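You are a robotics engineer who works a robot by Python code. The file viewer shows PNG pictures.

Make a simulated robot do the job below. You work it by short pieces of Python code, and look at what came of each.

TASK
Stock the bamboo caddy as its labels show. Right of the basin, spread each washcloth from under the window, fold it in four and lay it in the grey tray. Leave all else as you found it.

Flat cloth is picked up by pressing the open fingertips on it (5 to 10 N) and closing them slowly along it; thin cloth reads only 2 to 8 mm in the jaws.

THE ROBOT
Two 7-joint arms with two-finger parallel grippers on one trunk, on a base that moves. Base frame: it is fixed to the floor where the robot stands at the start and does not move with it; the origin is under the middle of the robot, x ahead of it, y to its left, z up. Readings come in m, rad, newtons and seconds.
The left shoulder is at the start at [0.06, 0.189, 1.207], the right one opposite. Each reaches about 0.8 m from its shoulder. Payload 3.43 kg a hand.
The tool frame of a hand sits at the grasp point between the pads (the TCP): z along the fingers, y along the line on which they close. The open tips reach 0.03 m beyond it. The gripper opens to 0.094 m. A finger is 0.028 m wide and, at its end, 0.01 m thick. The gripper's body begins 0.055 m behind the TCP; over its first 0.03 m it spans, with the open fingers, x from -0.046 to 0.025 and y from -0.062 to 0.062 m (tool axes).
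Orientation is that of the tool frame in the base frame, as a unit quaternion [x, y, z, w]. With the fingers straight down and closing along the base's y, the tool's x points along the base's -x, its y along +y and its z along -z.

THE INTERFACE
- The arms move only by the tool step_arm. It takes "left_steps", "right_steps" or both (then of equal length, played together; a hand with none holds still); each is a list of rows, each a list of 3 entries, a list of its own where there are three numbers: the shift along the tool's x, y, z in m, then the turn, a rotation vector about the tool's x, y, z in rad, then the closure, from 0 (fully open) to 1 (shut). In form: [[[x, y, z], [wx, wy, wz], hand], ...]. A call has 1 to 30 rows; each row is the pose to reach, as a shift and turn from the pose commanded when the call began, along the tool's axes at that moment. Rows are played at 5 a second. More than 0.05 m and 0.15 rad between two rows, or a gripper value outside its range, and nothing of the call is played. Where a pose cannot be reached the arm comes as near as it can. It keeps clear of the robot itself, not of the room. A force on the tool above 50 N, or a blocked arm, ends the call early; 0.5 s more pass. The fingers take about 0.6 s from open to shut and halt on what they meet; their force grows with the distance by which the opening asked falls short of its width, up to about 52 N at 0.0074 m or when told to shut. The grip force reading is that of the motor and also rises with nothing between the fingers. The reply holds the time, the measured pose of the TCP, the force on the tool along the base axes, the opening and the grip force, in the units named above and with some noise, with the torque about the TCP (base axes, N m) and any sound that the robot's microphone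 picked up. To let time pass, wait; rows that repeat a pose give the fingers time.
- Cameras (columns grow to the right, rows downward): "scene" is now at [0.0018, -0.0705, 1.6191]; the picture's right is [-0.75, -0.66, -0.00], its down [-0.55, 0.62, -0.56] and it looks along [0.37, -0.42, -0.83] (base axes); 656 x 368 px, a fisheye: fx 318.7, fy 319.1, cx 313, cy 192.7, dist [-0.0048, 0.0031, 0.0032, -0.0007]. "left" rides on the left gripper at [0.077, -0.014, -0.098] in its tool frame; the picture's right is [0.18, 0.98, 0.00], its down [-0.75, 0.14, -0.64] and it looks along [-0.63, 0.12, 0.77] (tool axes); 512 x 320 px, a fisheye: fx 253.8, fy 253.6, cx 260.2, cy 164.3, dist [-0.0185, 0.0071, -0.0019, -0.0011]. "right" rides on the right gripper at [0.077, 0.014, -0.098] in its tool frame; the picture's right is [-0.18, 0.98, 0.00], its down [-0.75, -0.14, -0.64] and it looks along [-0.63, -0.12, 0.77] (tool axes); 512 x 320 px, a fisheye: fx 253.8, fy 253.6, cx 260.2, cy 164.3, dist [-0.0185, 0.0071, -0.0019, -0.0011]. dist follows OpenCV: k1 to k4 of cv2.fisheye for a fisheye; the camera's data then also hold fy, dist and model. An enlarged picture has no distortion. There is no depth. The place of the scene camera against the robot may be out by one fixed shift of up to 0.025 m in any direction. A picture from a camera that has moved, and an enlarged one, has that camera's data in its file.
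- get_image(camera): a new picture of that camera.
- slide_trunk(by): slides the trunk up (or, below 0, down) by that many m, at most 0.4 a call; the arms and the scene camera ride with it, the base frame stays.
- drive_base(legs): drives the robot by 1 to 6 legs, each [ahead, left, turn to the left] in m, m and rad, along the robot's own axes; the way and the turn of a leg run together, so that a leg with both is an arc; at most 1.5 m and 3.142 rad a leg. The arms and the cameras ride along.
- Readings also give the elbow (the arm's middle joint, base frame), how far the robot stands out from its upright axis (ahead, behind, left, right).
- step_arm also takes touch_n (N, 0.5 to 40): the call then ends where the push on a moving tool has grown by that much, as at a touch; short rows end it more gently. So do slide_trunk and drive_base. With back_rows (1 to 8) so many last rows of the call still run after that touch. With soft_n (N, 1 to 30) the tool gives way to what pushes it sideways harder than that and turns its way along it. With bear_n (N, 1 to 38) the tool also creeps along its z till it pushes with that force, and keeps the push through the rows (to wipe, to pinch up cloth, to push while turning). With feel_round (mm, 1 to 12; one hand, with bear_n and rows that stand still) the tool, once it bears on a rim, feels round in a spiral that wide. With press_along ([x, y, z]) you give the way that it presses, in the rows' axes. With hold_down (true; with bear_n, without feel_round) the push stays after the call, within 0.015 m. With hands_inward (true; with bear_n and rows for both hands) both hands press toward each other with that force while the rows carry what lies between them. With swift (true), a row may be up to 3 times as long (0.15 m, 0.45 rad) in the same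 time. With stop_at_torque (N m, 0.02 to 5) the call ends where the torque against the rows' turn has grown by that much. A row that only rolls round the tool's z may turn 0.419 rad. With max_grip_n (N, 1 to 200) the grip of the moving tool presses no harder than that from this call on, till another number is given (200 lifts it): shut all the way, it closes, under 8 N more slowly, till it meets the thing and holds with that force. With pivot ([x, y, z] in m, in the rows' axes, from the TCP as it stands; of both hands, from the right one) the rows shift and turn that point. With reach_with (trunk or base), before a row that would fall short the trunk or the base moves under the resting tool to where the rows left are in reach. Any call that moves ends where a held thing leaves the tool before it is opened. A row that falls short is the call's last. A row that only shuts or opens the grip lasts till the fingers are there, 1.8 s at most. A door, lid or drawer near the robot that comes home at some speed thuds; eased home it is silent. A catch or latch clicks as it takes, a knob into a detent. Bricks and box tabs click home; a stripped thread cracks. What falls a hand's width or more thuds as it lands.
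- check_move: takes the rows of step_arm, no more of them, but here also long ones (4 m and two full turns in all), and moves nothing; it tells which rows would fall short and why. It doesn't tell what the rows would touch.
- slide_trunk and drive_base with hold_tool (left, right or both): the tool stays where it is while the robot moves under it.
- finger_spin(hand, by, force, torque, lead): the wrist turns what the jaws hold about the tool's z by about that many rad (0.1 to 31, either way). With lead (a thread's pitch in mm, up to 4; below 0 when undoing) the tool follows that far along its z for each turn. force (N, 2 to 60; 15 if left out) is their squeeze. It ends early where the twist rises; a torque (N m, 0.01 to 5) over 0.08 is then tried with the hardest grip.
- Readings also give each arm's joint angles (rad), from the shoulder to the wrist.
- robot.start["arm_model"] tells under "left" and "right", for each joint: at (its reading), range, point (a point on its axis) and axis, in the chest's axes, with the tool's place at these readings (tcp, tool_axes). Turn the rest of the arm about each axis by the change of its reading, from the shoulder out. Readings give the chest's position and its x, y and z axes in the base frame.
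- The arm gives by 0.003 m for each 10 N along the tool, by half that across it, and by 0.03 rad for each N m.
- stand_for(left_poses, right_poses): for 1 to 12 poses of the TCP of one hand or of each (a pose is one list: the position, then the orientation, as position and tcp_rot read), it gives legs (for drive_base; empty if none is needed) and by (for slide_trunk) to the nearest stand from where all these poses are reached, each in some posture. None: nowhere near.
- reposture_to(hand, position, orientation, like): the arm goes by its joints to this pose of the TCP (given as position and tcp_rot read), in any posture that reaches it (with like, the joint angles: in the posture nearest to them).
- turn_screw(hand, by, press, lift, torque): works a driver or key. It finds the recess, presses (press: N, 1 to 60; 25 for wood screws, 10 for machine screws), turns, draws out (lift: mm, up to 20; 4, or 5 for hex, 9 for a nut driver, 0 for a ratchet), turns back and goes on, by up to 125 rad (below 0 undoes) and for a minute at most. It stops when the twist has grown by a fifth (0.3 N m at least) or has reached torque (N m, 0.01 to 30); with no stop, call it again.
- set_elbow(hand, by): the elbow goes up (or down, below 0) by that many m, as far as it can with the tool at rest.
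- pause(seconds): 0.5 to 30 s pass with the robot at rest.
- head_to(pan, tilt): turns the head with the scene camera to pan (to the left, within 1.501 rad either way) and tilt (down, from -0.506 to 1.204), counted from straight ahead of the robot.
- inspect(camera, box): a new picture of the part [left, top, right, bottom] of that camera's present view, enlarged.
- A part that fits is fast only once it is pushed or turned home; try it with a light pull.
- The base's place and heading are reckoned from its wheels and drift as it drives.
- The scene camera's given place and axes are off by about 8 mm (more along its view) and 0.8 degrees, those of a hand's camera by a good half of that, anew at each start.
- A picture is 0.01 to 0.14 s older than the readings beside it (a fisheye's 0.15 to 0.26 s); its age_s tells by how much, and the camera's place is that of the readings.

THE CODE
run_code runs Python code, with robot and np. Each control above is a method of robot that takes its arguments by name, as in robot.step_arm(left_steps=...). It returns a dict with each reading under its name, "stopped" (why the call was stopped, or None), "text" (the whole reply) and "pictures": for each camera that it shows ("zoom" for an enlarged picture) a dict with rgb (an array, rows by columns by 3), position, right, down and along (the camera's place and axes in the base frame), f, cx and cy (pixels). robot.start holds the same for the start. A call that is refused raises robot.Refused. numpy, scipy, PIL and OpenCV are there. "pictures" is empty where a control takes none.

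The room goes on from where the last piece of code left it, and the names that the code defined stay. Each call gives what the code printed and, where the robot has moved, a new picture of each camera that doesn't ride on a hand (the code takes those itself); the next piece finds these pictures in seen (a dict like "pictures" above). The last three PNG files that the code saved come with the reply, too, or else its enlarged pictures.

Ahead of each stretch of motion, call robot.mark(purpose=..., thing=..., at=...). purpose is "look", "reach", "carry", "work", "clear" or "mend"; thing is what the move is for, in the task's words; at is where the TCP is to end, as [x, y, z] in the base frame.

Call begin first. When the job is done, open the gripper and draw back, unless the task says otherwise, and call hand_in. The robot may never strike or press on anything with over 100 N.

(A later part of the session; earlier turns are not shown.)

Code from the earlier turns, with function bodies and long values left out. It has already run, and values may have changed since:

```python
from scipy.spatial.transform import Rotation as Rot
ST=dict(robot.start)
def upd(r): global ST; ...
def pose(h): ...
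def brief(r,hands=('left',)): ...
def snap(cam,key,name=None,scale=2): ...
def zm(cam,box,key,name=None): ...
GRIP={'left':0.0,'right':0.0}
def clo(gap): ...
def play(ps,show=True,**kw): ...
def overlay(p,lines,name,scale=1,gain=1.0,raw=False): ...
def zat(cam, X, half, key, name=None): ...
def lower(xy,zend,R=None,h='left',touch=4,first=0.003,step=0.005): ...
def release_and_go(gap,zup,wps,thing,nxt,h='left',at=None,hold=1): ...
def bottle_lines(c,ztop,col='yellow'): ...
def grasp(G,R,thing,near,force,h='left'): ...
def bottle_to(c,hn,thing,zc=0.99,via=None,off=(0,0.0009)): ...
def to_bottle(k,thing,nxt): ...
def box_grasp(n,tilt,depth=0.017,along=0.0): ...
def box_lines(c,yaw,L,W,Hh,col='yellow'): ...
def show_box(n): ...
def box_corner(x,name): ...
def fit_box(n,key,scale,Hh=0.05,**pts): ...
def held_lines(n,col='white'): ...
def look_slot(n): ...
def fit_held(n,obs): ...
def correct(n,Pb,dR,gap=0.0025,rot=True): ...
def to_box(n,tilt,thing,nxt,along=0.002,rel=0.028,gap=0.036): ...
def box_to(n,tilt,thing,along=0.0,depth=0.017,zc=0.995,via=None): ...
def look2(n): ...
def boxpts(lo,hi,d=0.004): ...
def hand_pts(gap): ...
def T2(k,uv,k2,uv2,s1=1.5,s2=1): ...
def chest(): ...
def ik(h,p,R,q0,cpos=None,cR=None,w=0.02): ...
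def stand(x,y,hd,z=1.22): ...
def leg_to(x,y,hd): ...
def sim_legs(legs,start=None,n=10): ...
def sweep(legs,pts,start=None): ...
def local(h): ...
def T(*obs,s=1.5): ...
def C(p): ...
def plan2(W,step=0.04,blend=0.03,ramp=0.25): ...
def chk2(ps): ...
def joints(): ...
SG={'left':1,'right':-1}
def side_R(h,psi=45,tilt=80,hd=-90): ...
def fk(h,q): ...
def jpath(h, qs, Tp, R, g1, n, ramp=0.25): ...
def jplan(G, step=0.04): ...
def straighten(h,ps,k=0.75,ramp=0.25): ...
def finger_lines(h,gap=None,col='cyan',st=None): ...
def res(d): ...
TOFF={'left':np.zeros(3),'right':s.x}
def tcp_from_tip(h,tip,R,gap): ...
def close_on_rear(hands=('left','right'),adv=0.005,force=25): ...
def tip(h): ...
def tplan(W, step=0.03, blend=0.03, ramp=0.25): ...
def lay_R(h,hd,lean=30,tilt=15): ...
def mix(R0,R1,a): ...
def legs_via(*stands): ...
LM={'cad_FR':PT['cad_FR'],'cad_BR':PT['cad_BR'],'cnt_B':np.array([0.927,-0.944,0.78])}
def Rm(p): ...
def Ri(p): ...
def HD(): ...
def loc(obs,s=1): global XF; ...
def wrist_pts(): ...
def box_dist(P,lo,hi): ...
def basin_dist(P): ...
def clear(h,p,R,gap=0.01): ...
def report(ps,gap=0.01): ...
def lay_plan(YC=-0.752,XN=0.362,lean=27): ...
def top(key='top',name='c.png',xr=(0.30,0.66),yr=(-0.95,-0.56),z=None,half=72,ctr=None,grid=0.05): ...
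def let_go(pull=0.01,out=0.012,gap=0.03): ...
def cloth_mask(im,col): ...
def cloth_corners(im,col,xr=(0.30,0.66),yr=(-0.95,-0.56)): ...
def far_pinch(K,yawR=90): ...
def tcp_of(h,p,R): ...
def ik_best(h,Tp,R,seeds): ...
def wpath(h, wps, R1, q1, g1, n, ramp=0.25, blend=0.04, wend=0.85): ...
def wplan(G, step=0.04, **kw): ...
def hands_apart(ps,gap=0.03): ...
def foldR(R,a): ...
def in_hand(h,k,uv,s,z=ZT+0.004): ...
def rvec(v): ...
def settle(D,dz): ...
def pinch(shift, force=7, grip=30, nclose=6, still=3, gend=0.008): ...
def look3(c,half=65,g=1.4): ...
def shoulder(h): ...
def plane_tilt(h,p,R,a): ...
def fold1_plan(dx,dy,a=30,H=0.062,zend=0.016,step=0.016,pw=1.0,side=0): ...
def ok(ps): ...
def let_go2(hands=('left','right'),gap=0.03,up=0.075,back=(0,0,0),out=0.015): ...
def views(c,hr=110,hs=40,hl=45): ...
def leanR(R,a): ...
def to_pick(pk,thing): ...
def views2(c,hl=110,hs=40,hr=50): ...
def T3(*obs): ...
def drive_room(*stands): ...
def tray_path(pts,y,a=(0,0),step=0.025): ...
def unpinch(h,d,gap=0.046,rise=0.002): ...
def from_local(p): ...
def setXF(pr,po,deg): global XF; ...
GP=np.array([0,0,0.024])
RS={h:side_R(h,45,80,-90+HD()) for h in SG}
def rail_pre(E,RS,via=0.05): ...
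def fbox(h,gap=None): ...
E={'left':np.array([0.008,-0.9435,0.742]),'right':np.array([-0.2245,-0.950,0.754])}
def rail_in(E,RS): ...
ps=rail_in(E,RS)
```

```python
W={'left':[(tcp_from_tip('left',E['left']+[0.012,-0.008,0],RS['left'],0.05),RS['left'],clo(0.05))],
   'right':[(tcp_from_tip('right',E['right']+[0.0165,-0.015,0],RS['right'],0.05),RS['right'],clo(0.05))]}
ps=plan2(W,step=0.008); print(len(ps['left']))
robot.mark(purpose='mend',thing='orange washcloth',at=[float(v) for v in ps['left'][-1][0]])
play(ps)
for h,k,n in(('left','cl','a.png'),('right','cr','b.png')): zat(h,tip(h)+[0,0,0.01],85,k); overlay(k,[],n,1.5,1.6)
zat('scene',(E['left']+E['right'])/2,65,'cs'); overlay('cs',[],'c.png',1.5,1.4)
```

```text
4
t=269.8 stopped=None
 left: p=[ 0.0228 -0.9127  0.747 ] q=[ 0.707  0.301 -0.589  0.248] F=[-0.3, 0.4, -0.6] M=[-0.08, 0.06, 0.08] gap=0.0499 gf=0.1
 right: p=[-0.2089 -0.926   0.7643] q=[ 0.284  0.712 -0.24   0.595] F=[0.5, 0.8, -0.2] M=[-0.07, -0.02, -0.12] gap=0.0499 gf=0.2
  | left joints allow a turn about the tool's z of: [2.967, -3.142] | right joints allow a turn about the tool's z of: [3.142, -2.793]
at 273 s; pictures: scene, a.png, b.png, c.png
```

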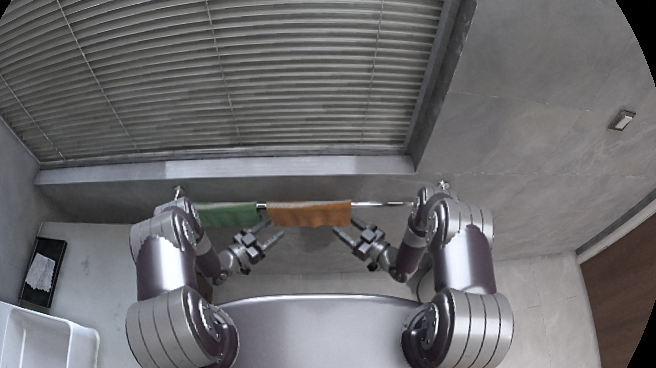

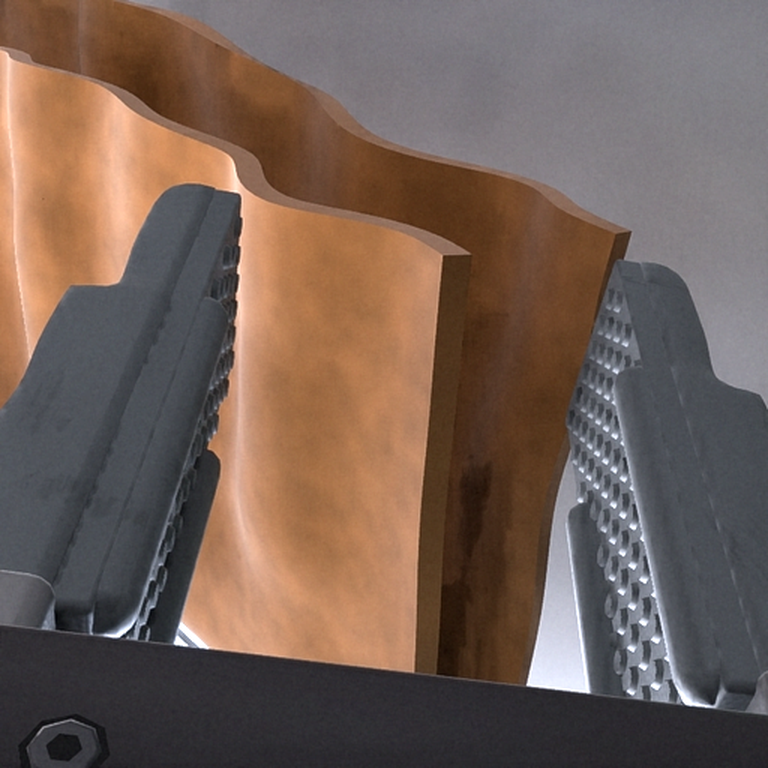

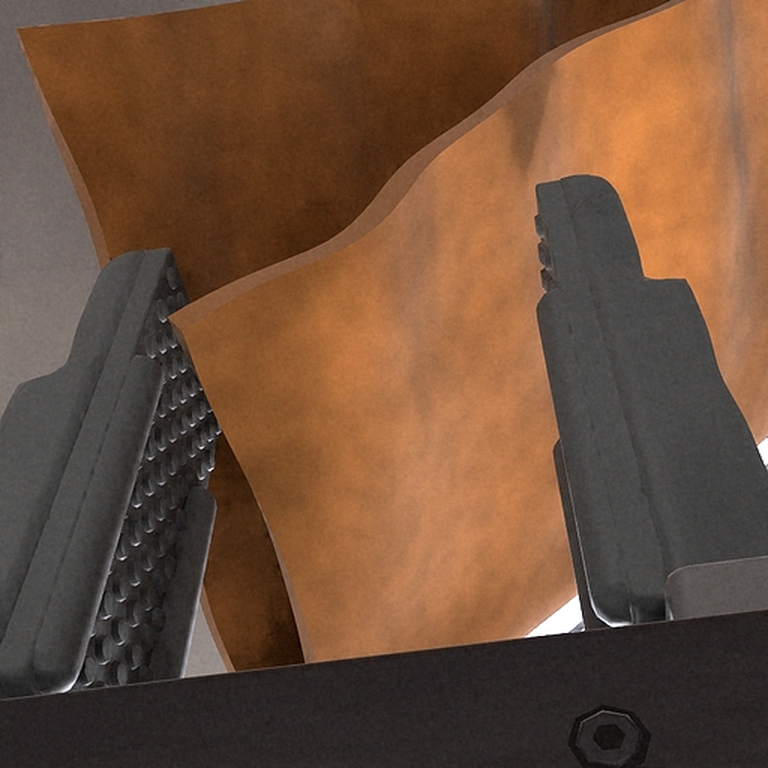

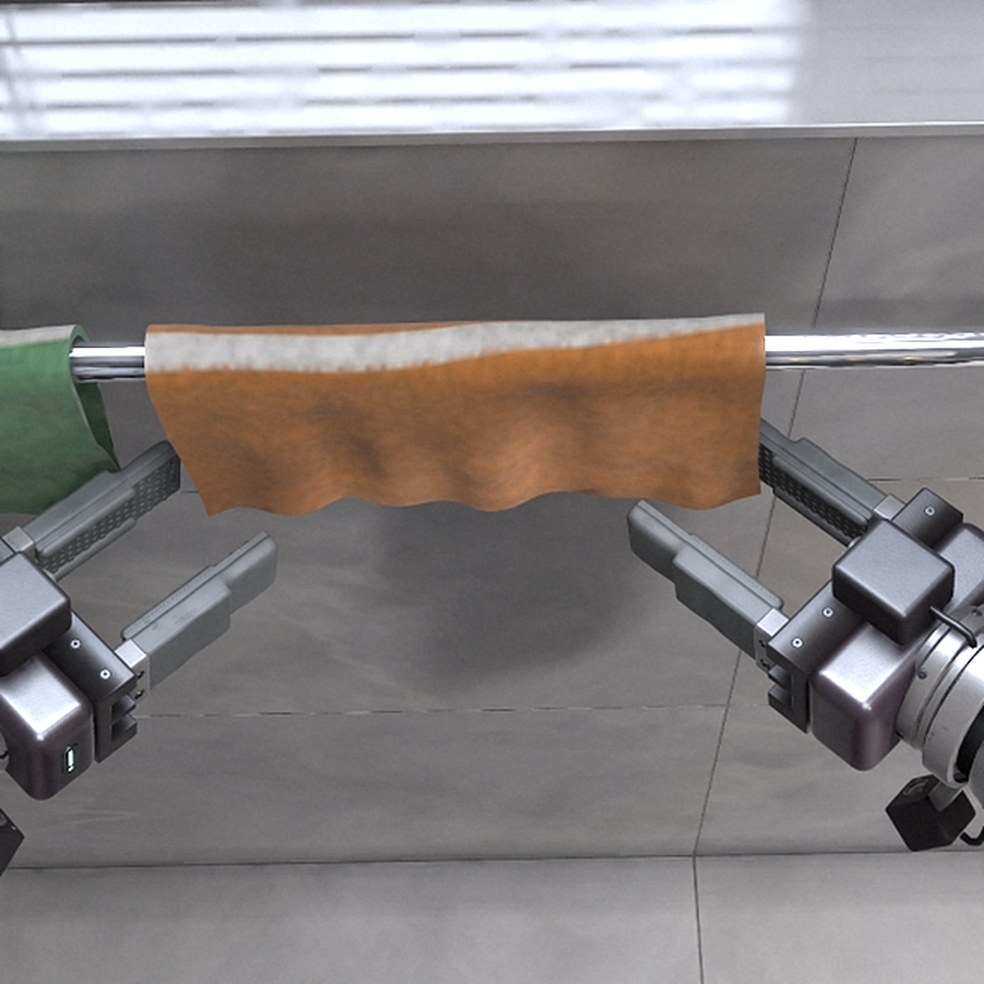

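```python
print(T(('cs',210,516),('cl',443,254)),T(('cs',759,493),('cr',180,320)))
W={'left':[(tcp_from_tip('left',E['left']+d,RS['left'],0.05),RS['left'],clo(0.05)) for d in([0.002,-0.011,0],[-0.0165,-0.0165,0])]}
ps=plan2(W,step=0.006,blend=0.004); print(len(ps['left']))
robot.mark(purpose='reach',thing='orange washcloth',at=[float(v) for v in ps['left'][-1][0]])
play(ps)
for h,k,n in(('left','cl','a.png'),('right','cr','b.png')): zat(h,tip(h)+[0,0,0.01],85,k); overlay(k,[],n,1.5,1.6)
zat('scene',(E['left']+E['right'])/2,65,'cs'); overlay('cs',[],'c.png',1.5,1.4)
```

```text
(array([ 0.0081, -0.9336,  0.7319]), [0.0017, 0.0017]) (array([-0.2218, -0.9431,  0.7427]), [0.0004, 0.0004])
6
t=274.2 stopped=None
 left: p=[-0.0058 -0.9218  0.7471] q=[ 0.704  0.298 -0.593  0.252] F=[-0.3, 0.4, -0.6] M=[-0.07, 0.07, 0.09] gap=0.0499 gf=0.1
  | left joints allow a turn about the tool's z of: [2.967, -3.142]
at 275 s; pictures: scene, a.png, b.png, c.png
```

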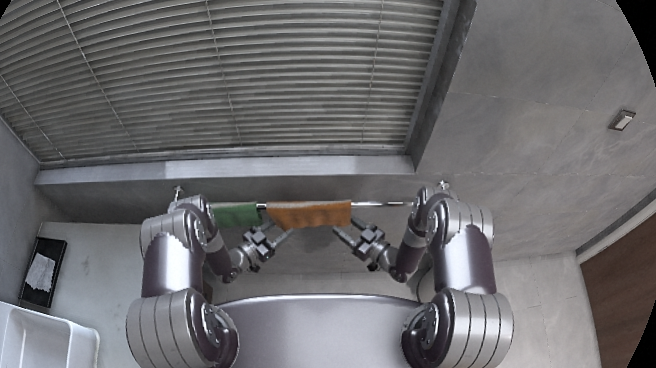

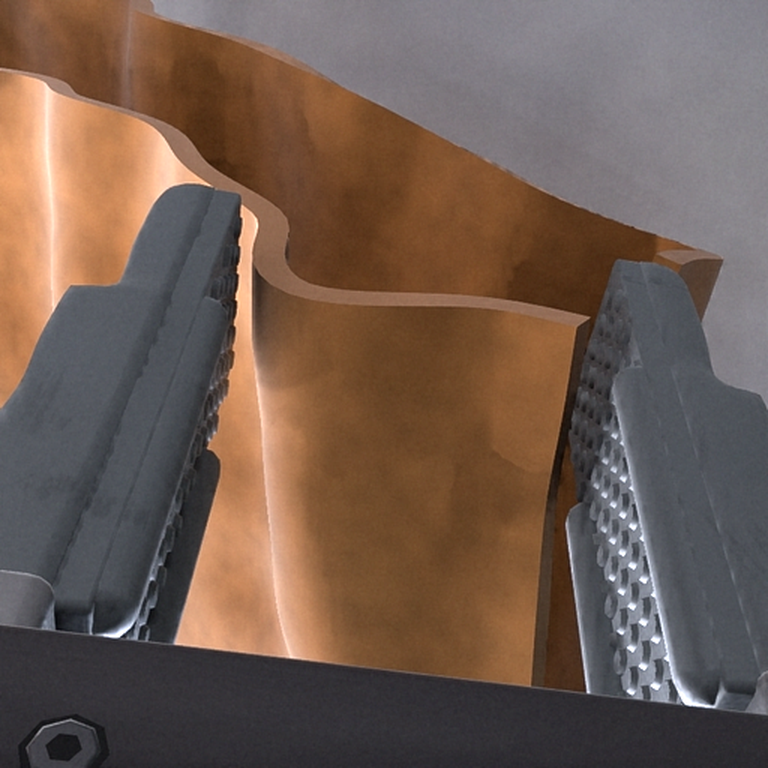

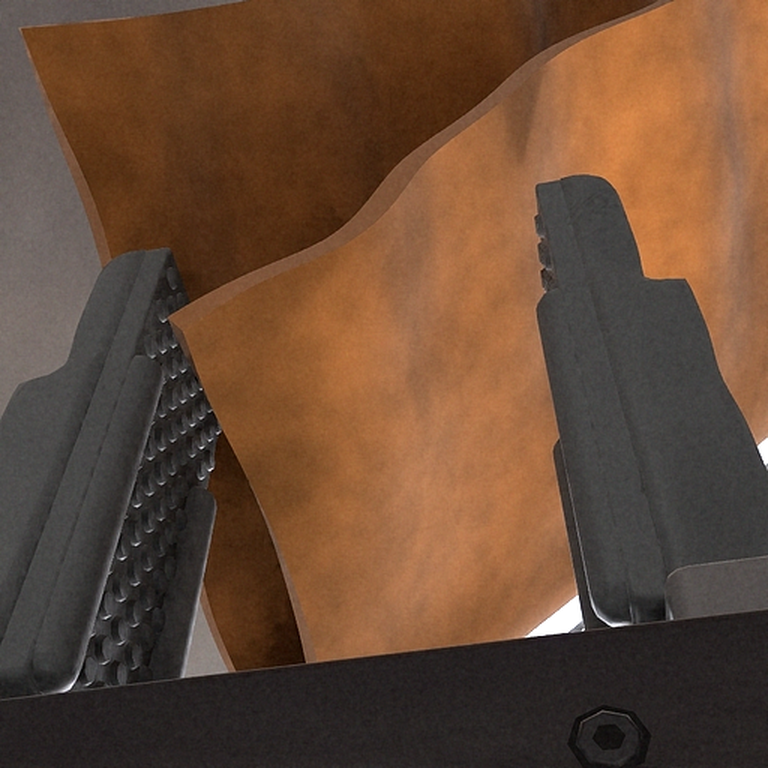

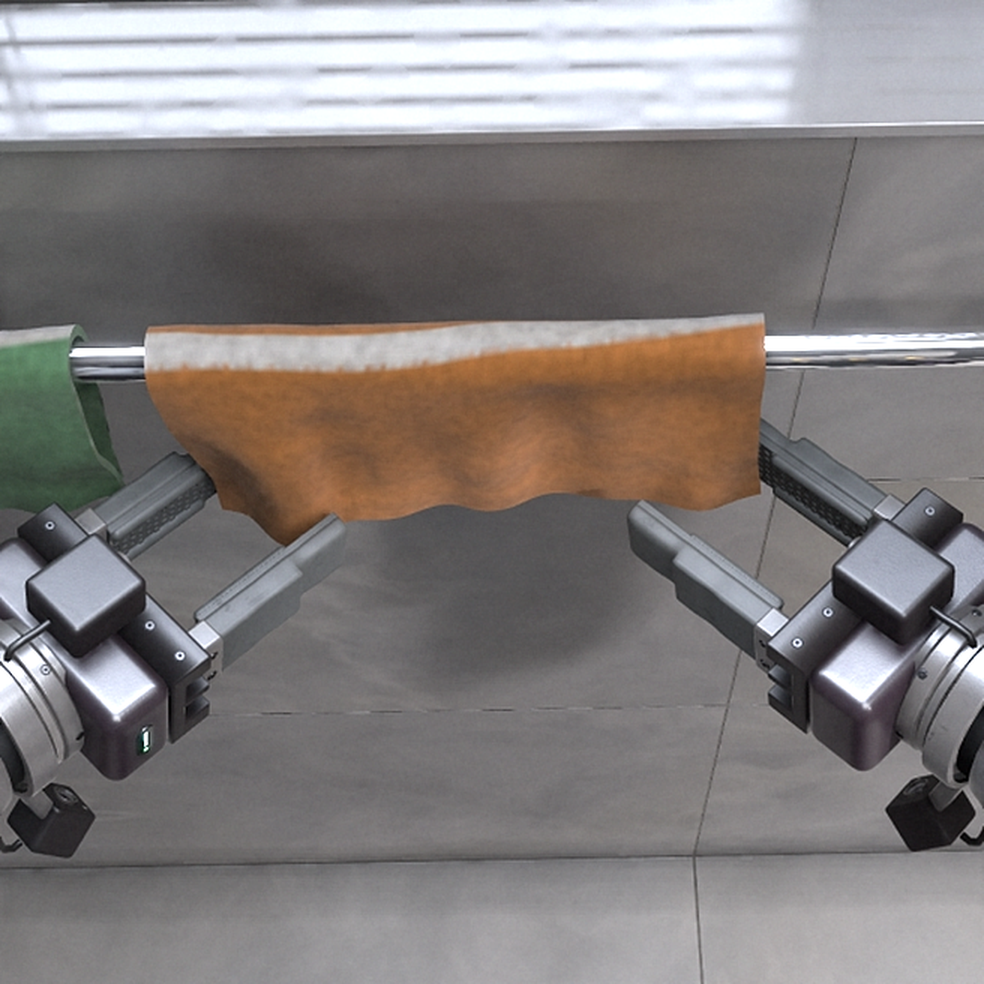

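```python
def rail_close(E,RS,first,g0=0.05,outy=0.022):
    ps={}
    for h in SG:
        t0=pose(h)[0]+RS[h].apply(np.array([0,SG[h]*g0/2,0.03])+TOFF[h]); t1=E[h]+first[h]; rows=[]
        for a in(0.5,1.0,1.0): rows.append((tcp_from_tip(h,t0+(t1-t0)*a,RS[h],g0),RS[h],clo(g0)))
        for ay,ag in((0.3,0.08),(0.6,0.25),(0.82,0.5),(0.95,0.75),(1.0,1.0)):
            g=g0+(0.006-g0)*ag; rows.append((tcp_from_tip(h,t1+[0,outy*ay,0.002*ay],RS[h],g),RS[h],clo(g)))
        rows.append((rows[-1][0],RS[h],1.0)); ps[h]=rows
    return ps
ps=rail_close(E,RS,{'left':[-0.016,-0.024,0],'right':[0.020,-0.020,0]}); print(ok(ps)); report(ps,0.05)
robot.mark(purpose='reach',thing='orange washcloth',at=[float(v) for v in ps['left'][-1][0]])
play(ps,max_grip_n=25)
for h,k,n in(('left','cl','a.png'),('right','cr','b.png')): zat(h,tip(h)+[0,0,0.01],70,k); overlay(k,[],n,1.5,1.6)
zat('scene',(E['left']+E['right'])/2,65,'cs'); overlay('cs',[],'c.png',1.5,1.4)
```

```text
every row is in reach
left {'basin': 0.386, 'sill': 0.034, 'blind': 0.096, 'caddy': 0.376, 'tray': 0.544, 'rail': 0.035, 'top': 0.119}
right {'basin': 0.78, 'sill': 0.035, 'blind': 0.097, 'caddy': 0.726, 'tray': 0.916, 'rail': 0.029, 'top': 0.535}
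t=277.4 stopped=None
 left: p=[ 0.0108 -0.9216  0.7495] q=[ 0.705  0.3   -0.593  0.247] F=[-0.6, 0.3, -0.2] M=[-0.02, 0.08, 0.06] gap=0.0074 gf=36.0
 right: p=[-0.22   -0.9246  0.7656] q=[ 0.289  0.709 -0.241  0.596] F=[0.5, 0.9, -0.8] M=[-0.11, -0.07, -0.11] gap=0.0027 gf=26.8
  | left joints allow a turn about the tool's z of: [2.967, -3.142] | right joints allow a turn about the tool's z of: [3.142, -2.967]
at 278 s; pictures: scene, a.png, b.png, c.png
```

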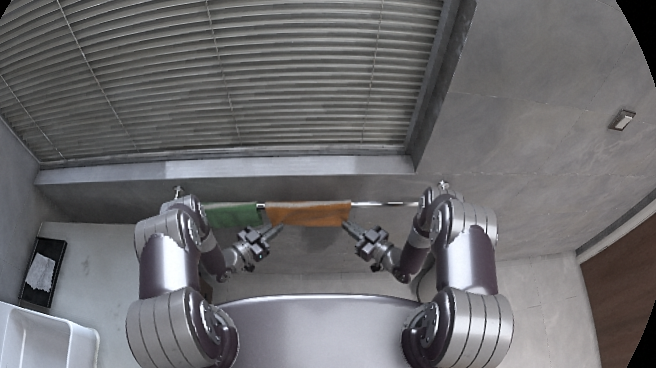

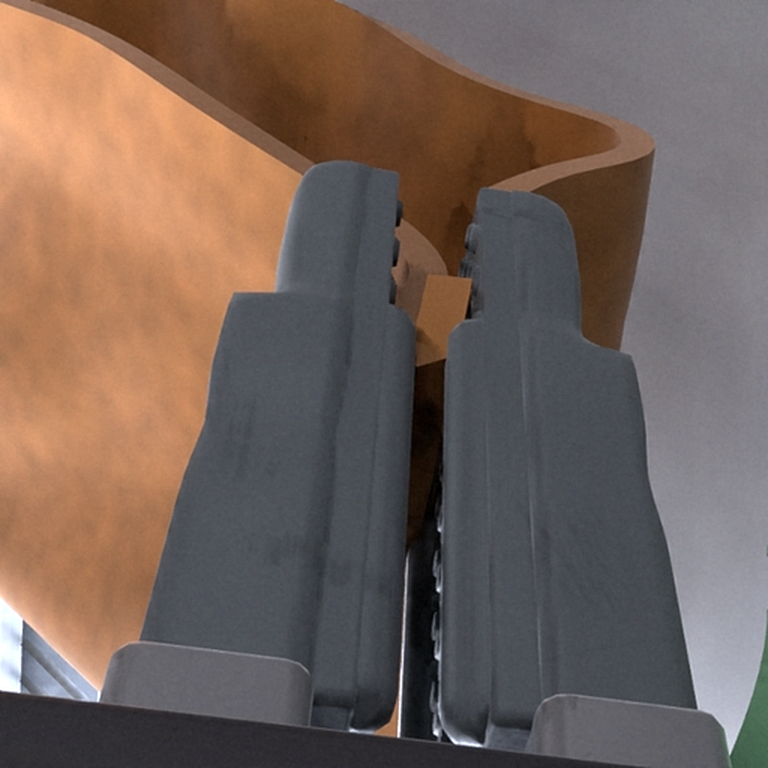

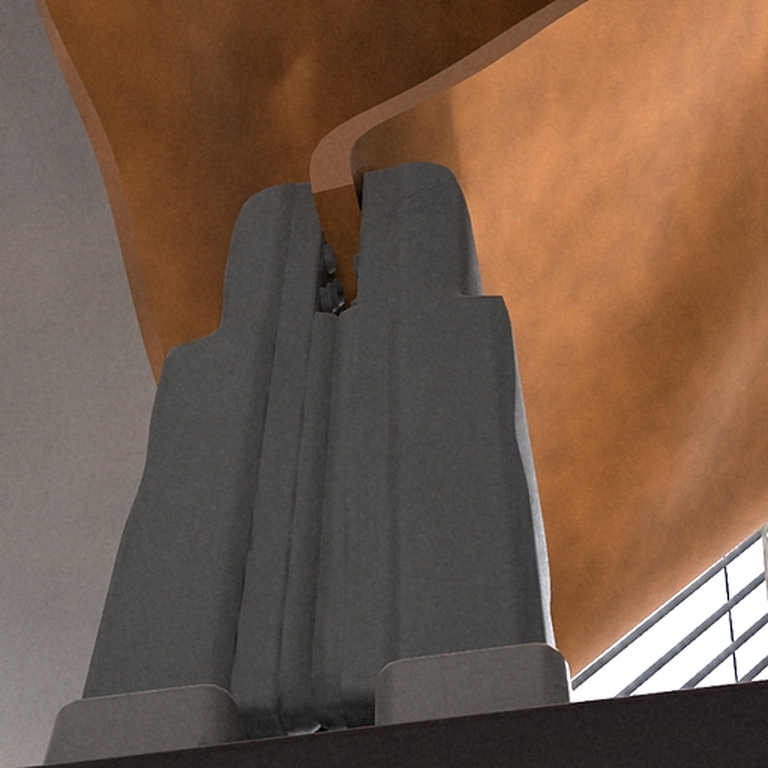

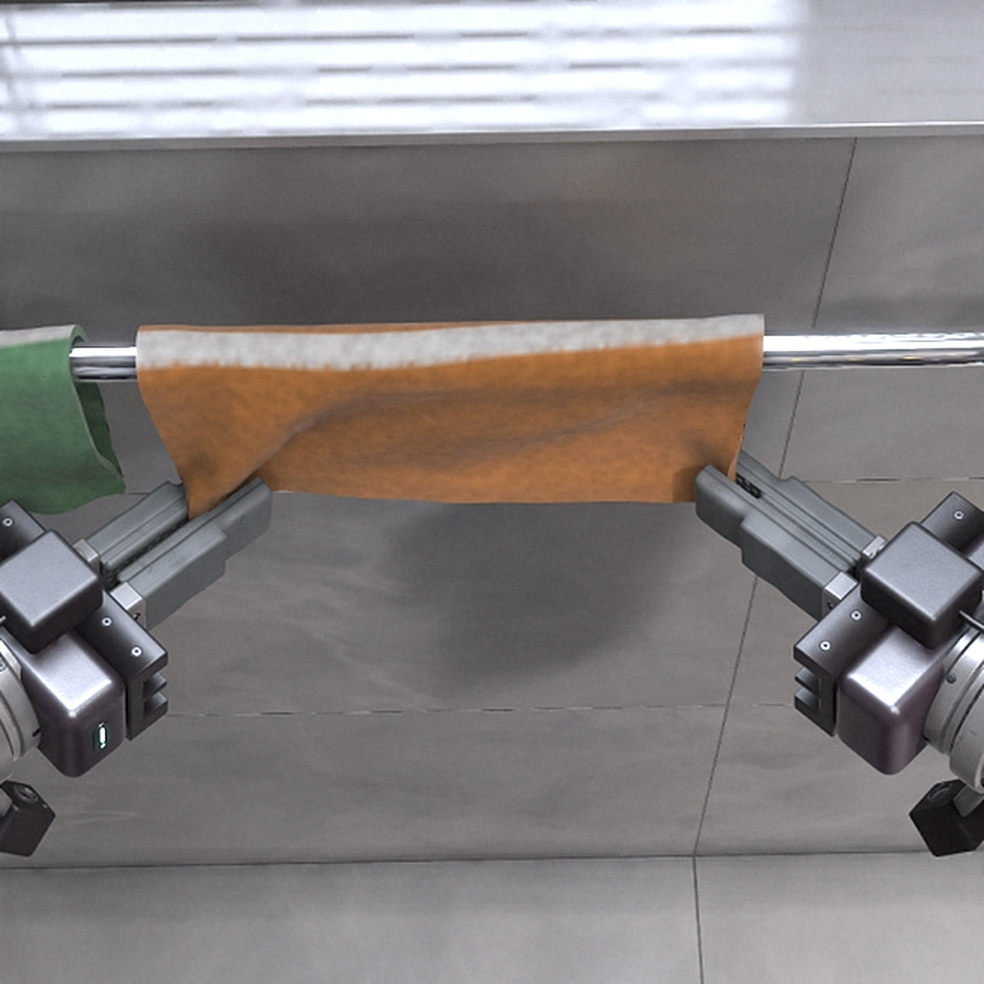

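```python
zat('left',tip('left')+[0,0,-0.005],40,'cl2'); overlay('cl2',[],'a.png',1.75,1.7)
zat('scene',tip('left'),22,'cs2'); overlay('cs2',[],'b.png',1.25,1.6)
zat('right',tip('left'),35,'cr2'); overlay('cr2',[],'c.png',1.75,1.8)
```

```text
at 278 s; pictures: a.png, b.png, c.png
```

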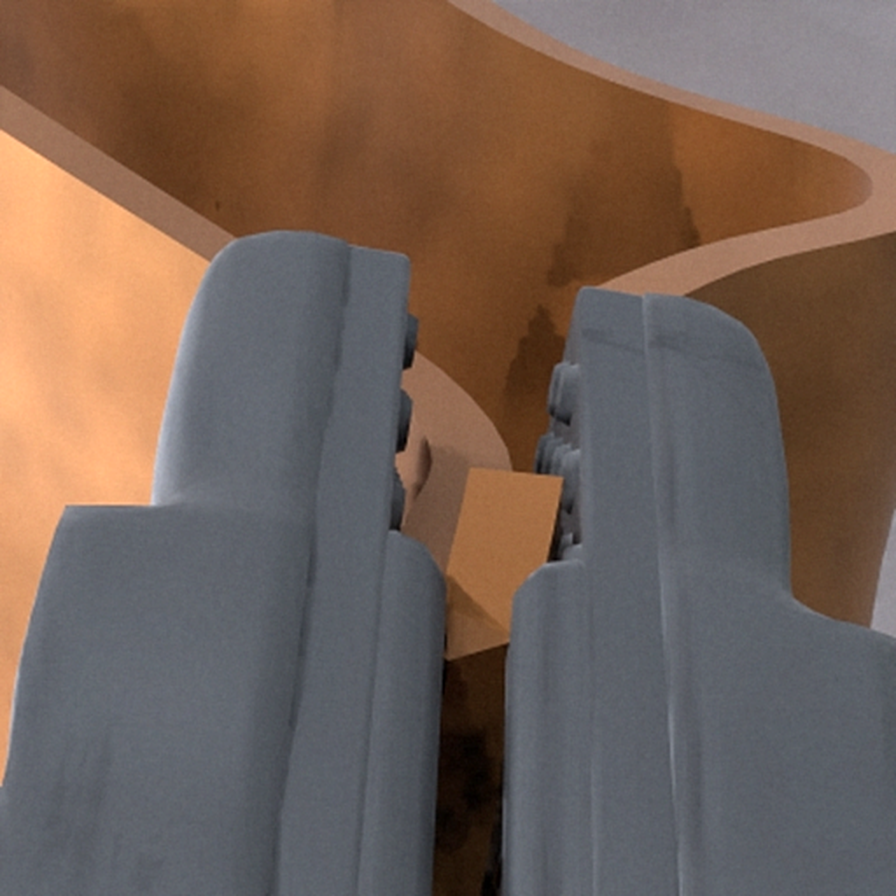

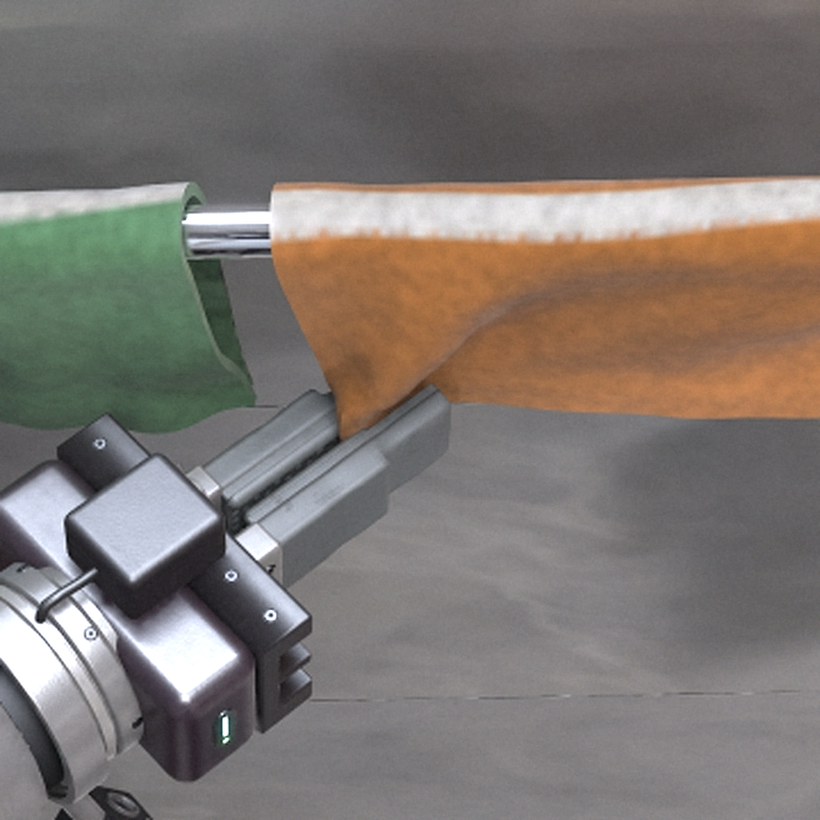

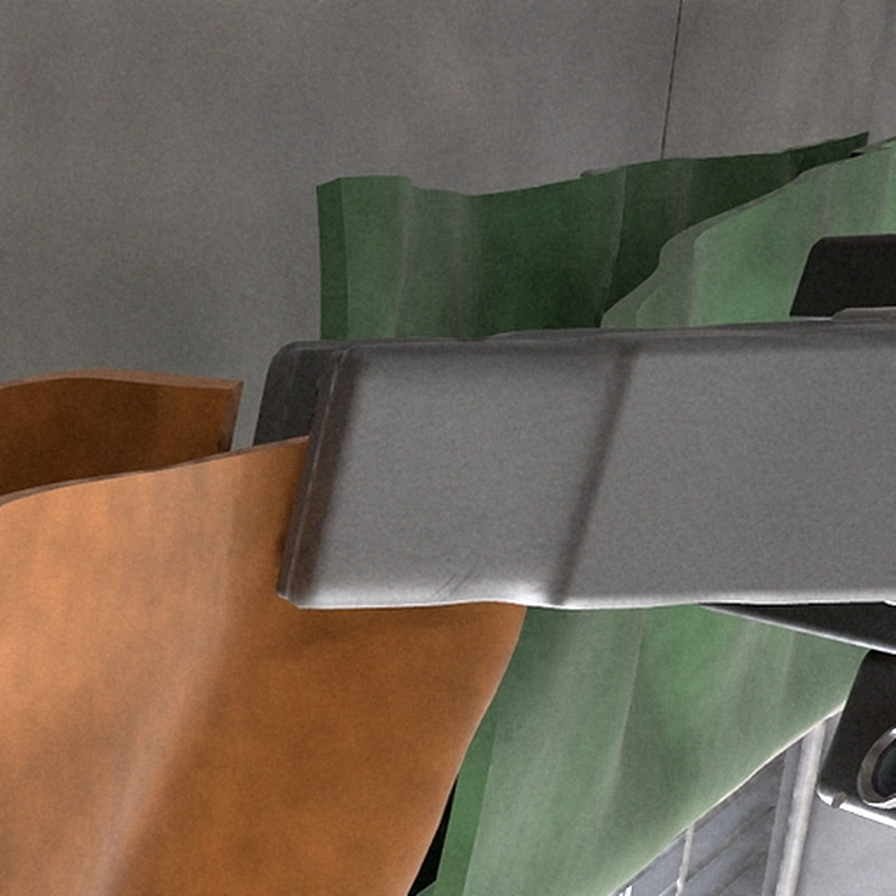

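```python
print(tip('left'),tip('right'))
HW=0.096
def lift_plan(xc1,yr,hd=-89):
    pl,pr=tip('left'),tip('right'); xc0=(pl[0]+pr[0])/2; W={}
    for h in SG:
        R0=pose(h)[1]; R1=lay_R(h,hd); W[h]=[]
        for (dy,z),a,b in zip(((0.055,0.78),(0.09,0.86),(0.075,0.98),(0.06,1.085)),(0.1,0.4,0.8,1.0),(0,0.2,0.7,1)):
            W[h].append((np.array([xc0+(xc1-xc0)*b+SG[h]*HW,yr+dy,z]),mix(R0,R1,a),1.0))
    return tplan(W,step=0.028)
ps=lift_plan(-0.12,-0.952); print(len(ps['left']),ok(ps)); report(ps); print(hands_apart(ps,0.005))
print([round(float(np.linalg.norm(a[0]+a[1].apply(GP)-b[0]-b[1].apply(GP+TOFF['right']))),3) for a,b in zip(ps['left'],ps['right'])])
```

```text
[-0.0057 -0.9385  0.7453] [-0.2065 -0.9414  0.7568]
17 every row is in reach
left {'basin': 0.372, 'sill': 0.062, 'blind': 0.124, 'caddy': 0.339, 'tray': 0.544, 'rail': 0.039, 'top': 0.12}
right {'basin': 0.768, 'sill': 0.064, 'blind': 0.126, 'caddy': 0.683, 'tray': 0.938, 'rail': 0.038, 'top': 0.545}
0.157
[0.199, 0.196, 0.193, 0.192, 0.192, 0.192, 0.192, 0.192, 0.192, 0.192, 0.192, 0.192, 0.192, 0.192, 0.192, 0.192, 0.192]
at 278 s; pictures: scene
```

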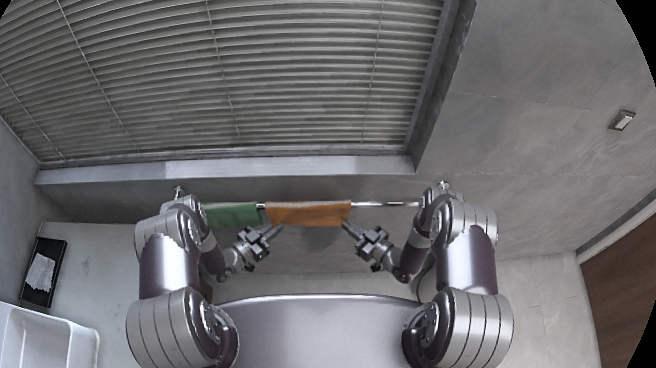

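```python
HW=0.094
ps=lift_plan(-0.12,-0.952)
robot.mark(purpose='carry',thing='orange washcloth',at=[float(v) for v in ps['left'][-1][0]])
play(ps); joints()
for h,k,n in(('left','cl','a.png'),('right','cr','b.png')): zat(h,tip(h)+[0,0,-0.04],130,k); overlay(k,[],n,1.5,1.4)
zat('scene',(tip('left')+tip('right'))/2-[0,0,0.08],95,'cs'); overlay('cs',[],'c.png',1.25,1.3)
```

```text
t=282.1 stopped=None
 left: p=[-0.0164 -0.8839  1.1049] q=[ 0.647  0.707 -0.271 -0.086] F=[0.2, 0.5, -0.6] M=[-0.11, 0.06, -0.02] gap=0.007 gf=33.8
 right: p=[-0.2239 -0.8893  1.1064] q=[0.693 0.661 0.094 0.271] F=[0.1, 0.6, -0.5] M=[-0.12, -0.03, 0.01] gap=0.0027 gf=26.6
  | left joints allow a turn about the tool's z of: [5.411, -1.047] | right joints allow a turn about the tool's z of: [0.873, -5.411]
qL [0.042, 0.38, -0.072, 2.396, -1.84, -0.532, 1.977] qR [0.052, 0.387, -0.086, 2.4, -1.847, -0.541, 1.981] chest [-0.1281, -0.4864, 1.2193]
at 285 s; pictures: scene, a.png, b.png, c.png
```

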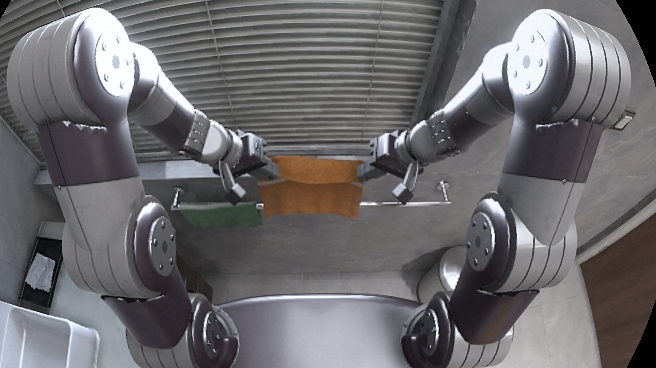

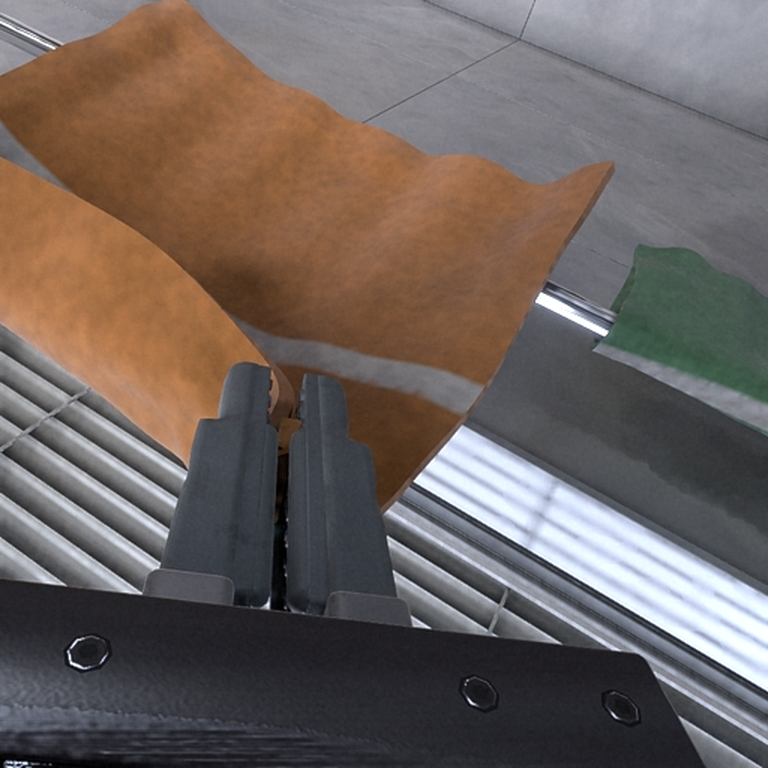

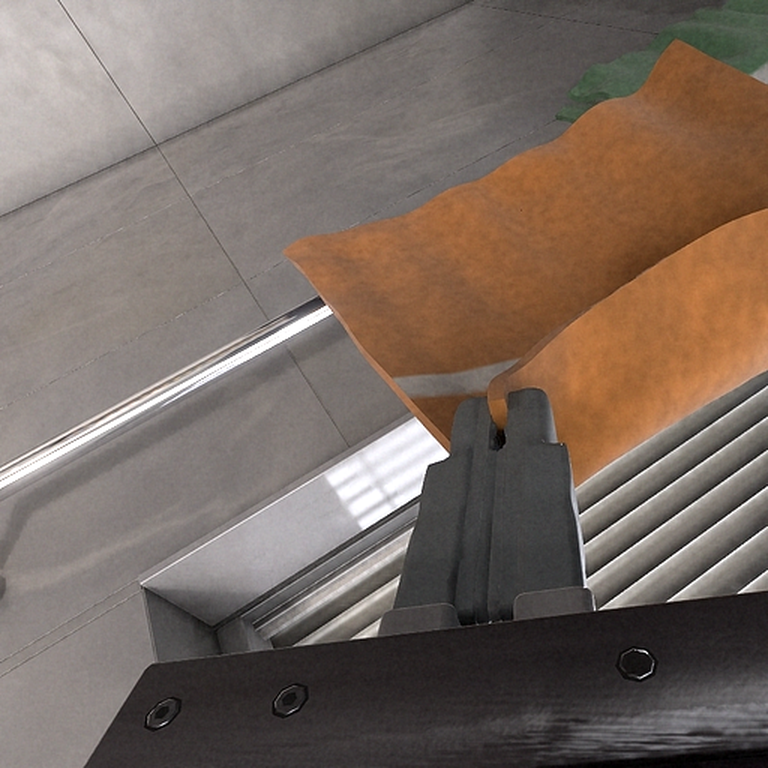

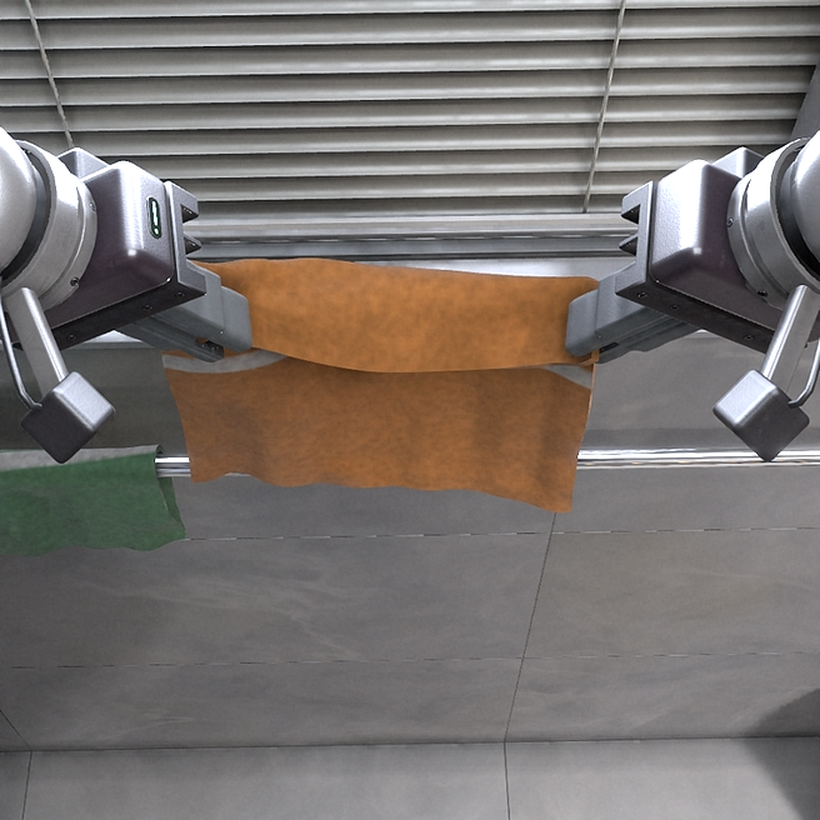

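```python
hl=T3(('cl',612,163,1.5),('cr',675,40,1.5),('cs',192,482,1.25)); hr=T3(('cl',178,0,1.5),('cr',285,252,1.5),('cs',573,512,1.25)); print(hl,hr)
def tolocal(p):
    x,y,hd=ST['robot x, y, heading']; return Rot.from_euler('z',-hd).apply(np.array(p)-[x,y,0])
print(tolocal(hl[0]),tolocal(hr[0]),Ri([*ST['robot x, y, heading'][:2],0]))
def room_legs(*stands): return legs_via(*[(*Rm([x,y,0])[:2],hd+HD()) for x,y,hd in stands])
def sweep_room(legs,pts,every=2):
    for x,y,h in sim_legs(legs)[::every]:
        M=np.array([[np.cos(h),-np.sin(h)],[np.sin(h),np.cos(h)]]); f=lambda p:Ri([*(M@np.array(p)+[x,y]),0])[:2]
        c=np.array([f(p) for p in[[.23,.25],[.23,-.25],[-.25,.25],[-.25,-.25]]])
        print(np.round([*f([0,0]),np.degrees(h)-HD()],2),'maxx %.2f miny %.2f'%(c[:,0].max(),c[:,1].min()),[np.round(f(p),2).tolist() for p in pts])
legs=room_legs((-0.13,-0.52,-15),(0.02,-0.69,0)); print(legs)
sweep_room(legs,[tolocal(hl[0])[:2],tolocal(hr[0])[:2],(0.25,-0.40)]); print(ST['stands out'])
```

```text
(array([ 0.0054, -0.8782,  0.9129]), [0.017, 0.0073, 0.0156]) (array([-0.2255, -0.8938,  0.8853]), [0.0084, 0.0108, 0.0026])
[0.4002 0.125  0.9129] [ 0.4101 -0.1062  0.8853] [-0.1351 -0.4959  0.    ]
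[[0.023815542244632816, -0.011541554931167005, 1.3016539047207942], [0.17139523120675135, -0.14939296692473056, 0.2617993877991496]]
[ -0.14  -0.5  -89.58] maxx 0.12 miny -0.73 [[-0.01, -0.9], [-0.24, -0.91], [-0.53, -0.75]]
[ -0.14  -0.5  -74.66] maxx 0.17 miny -0.79 [[0.09, -0.85], [-0.13, -0.92], [-0.46, -0.85]]
[ -0.14  -0.51 -59.75] maxx 0.19 miny -0.83 [[0.17, -0.79], [-0.02, -0.91], [-0.36, -0.92]]
[ -0.14  -0.51 -44.83] maxx 0.20 miny -0.85 [[0.24, -0.7], [0.08, -0.88], [-0.24, -0.97]]
[ -0.13  -0.52 -29.92] maxx 0.19 miny -0.85 [[0.28, -0.61], [0.17, -0.81], [-0.12, -0.99]]
[ -0.13  -0.52 -15.  ] maxx 0.16 miny -0.82 [[0.29, -0.5], [0.24, -0.73], [0.01, -0.97]]
[ -0.1   -0.56 -12.  ] maxx 0.17 miny -0.85 [[0.31, -0.52], [0.28, -0.75], [0.06, -1.0]]
[-0.08 -0.59 -9.  ] maxx 0.19 miny -0.88 [[0.34, -0.53], [0.31, -0.76], [0.11, -1.03]]
[-0.05 -0.63 -6.  ] maxx 0.21 miny -0.90 [[0.37, -0.54], [0.35, -0.78], [0.16, -1.05]]
[-0.01 -0.66 -3.  ] maxx 0.23 miny -0.92 [[0.39, -0.56], [0.39, -0.79], [0.22, -1.07]]
[ 0.02 -0.69 -0.  ] maxx 0.25 miny -0.94 [[0.42, -0.57], [0.43, -0.8], [0.27, -1.09]]
[0.43, 0.26, 0.26, 0.27]
at 285 s; pictures: none, as the robot has not moved
```

```python
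legs=room_legs((-0.13,-0.52,-15),(0.025,-0.675,0))
robot.mark(purpose='carry',thing='orange washcloth',at=[float(v) for v in Rm([0.43,-0.57,1.105])])
r=upd(robot.drive_base(legs=legs)); brief(r,('left','right')); print(r['robot x, y, heading'])
snap('scene','S11','a.png',2)
zm('scene',[140,195,230,285],'S11a'); overlay('S11a',[([Rm(LM[n])],'red') for n in('cad_FR','cad_BR')],'b.png',1,1.3)
zm('scene',[255,85,375,205],'S11b'); overlay('S11b',[([Rm(LM[n])],'red') for n in('cnt_B',)],'c.png',1,1.3)
```

```text
t=290.6 stopped=None
 left: p=[ 0.4366 -0.5517  1.1041] q=[-0.037  0.958 -0.254  0.129] F=[-0.4, -0.2, -0.2] M=[-0.01, -0.08, -0.03] gap=0.007 gf=34.3
 right: p=[ 0.4398 -0.7589  1.1057] q=[0.029 0.957 0.258 0.125] F=[-0.1, 0.0, -0.4] M=[0.04, -0.03, -0.05] gap=0.0027 gf=26.5
[0.0359, -0.6577, 0.015]
at 293 s; pictures: scene, a.png, b.png, c.png
```

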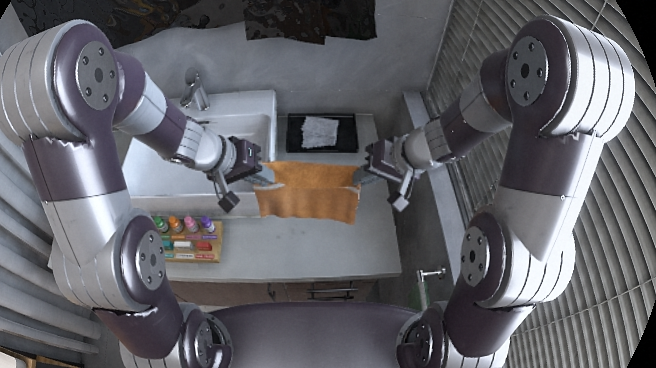

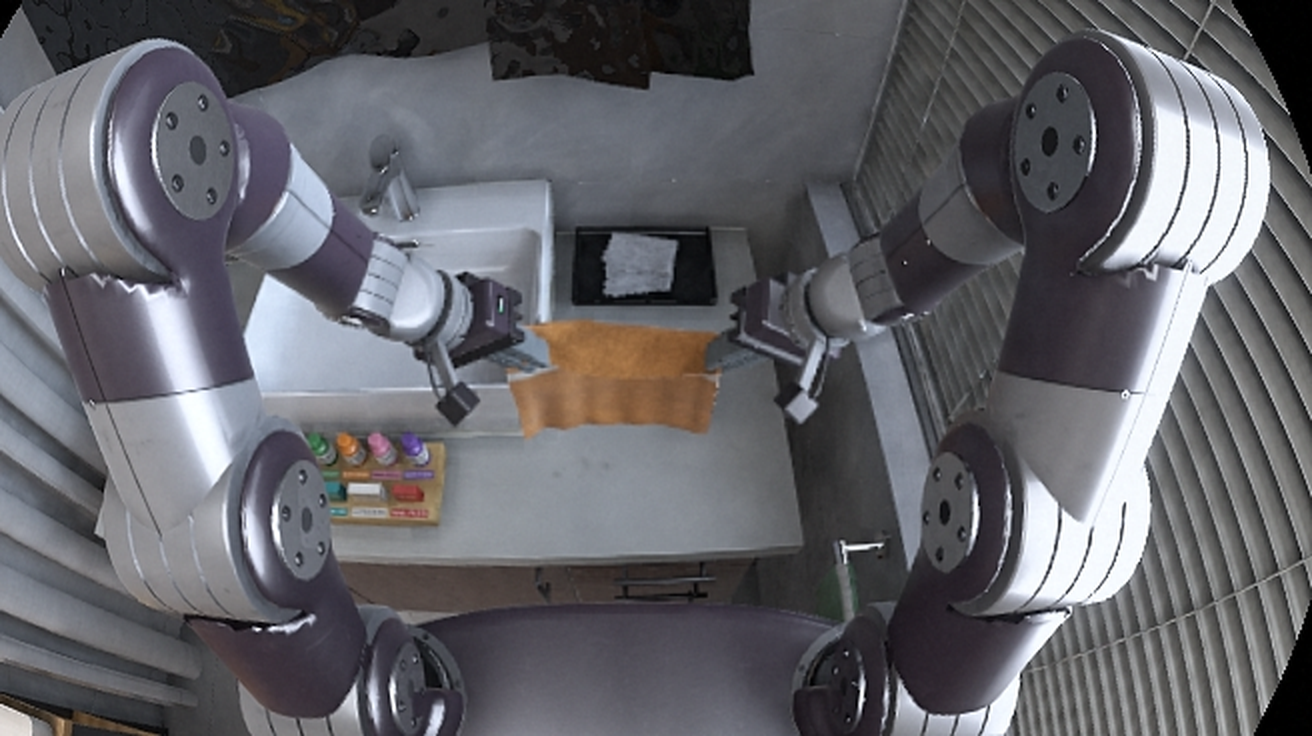

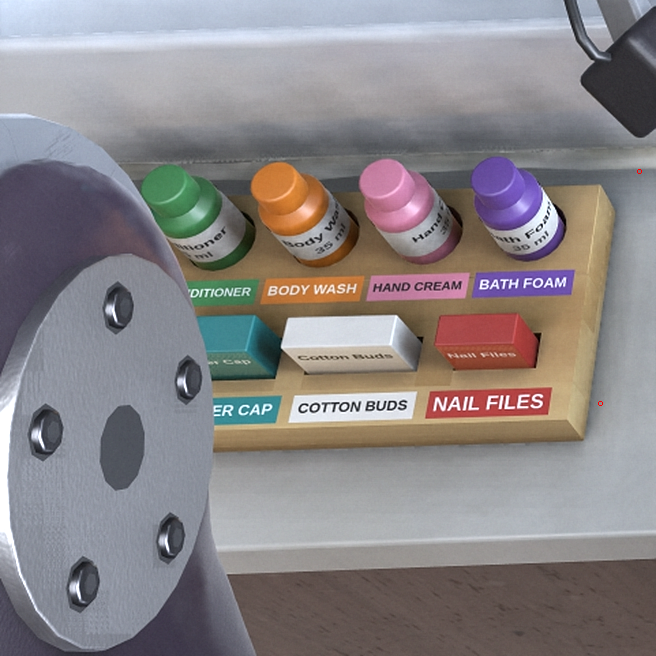

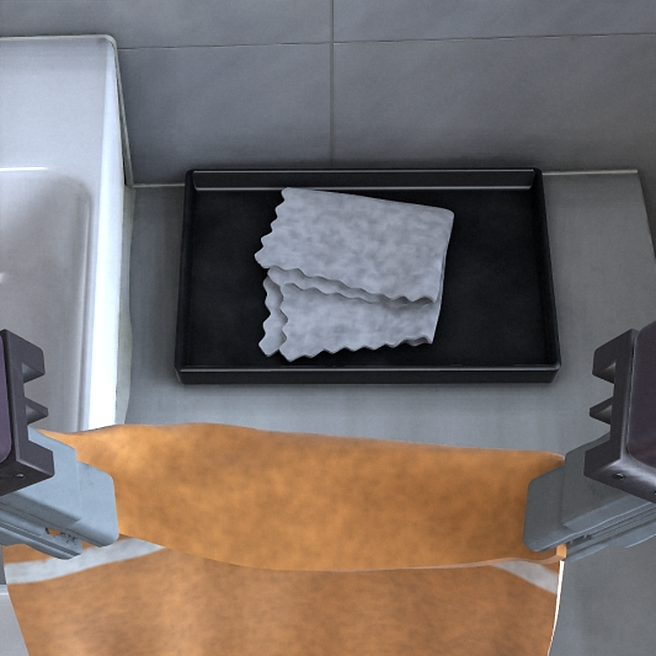

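```python
zm('scene',[360,235,440,315],'S11c'); overlay('S11c',[],'a.png',1,1.3)
loc([('cad_FR','S11a',564,418),('cad_BR','S11a',598,183),('cnt_B','S11b',637,170)])
overlay('S11c',[([Rm(LM['cnt_F'])],'red')],'a.png',1,1.3)
print(Ri([*ST['robot x, y, heading'][:2],0]),Ri(tip('left')),Ri(tip('right')))
ps=tplan(lay_plan(),step=0.026,ramp=0.2); print(len(ps['left']),ok(ps)); report(ps); print(hands_apart(ps,0.005))
```

```text
XF [-0.0219  0.0208  0.0477] deg 2.7346823117278913 res [ 0.0007 -0.0001 -0.0001 -0.0005 -0.0006  0.0006]
[ 0.0253 -0.6805  0.    ] [ 0.4364 -0.6055  1.084 ] [ 0.4254 -0.7916  1.0844]
23 every row is in reach
left {'basin': 0.053, 'sill': 0.351, 'blind': 0.413, 'caddy': 0.121, 'tray': 0.208, 'rail': 0.289, 'top': 0.06}
right {'basin': 0.241, 'sill': 0.074, 'blind': 0.09, 'caddy': 0.395, 'tray': 0.208, 'rail': 0.029, 'top': 0.06}
0.15
at 296 s; pictures: scene, a.png
```

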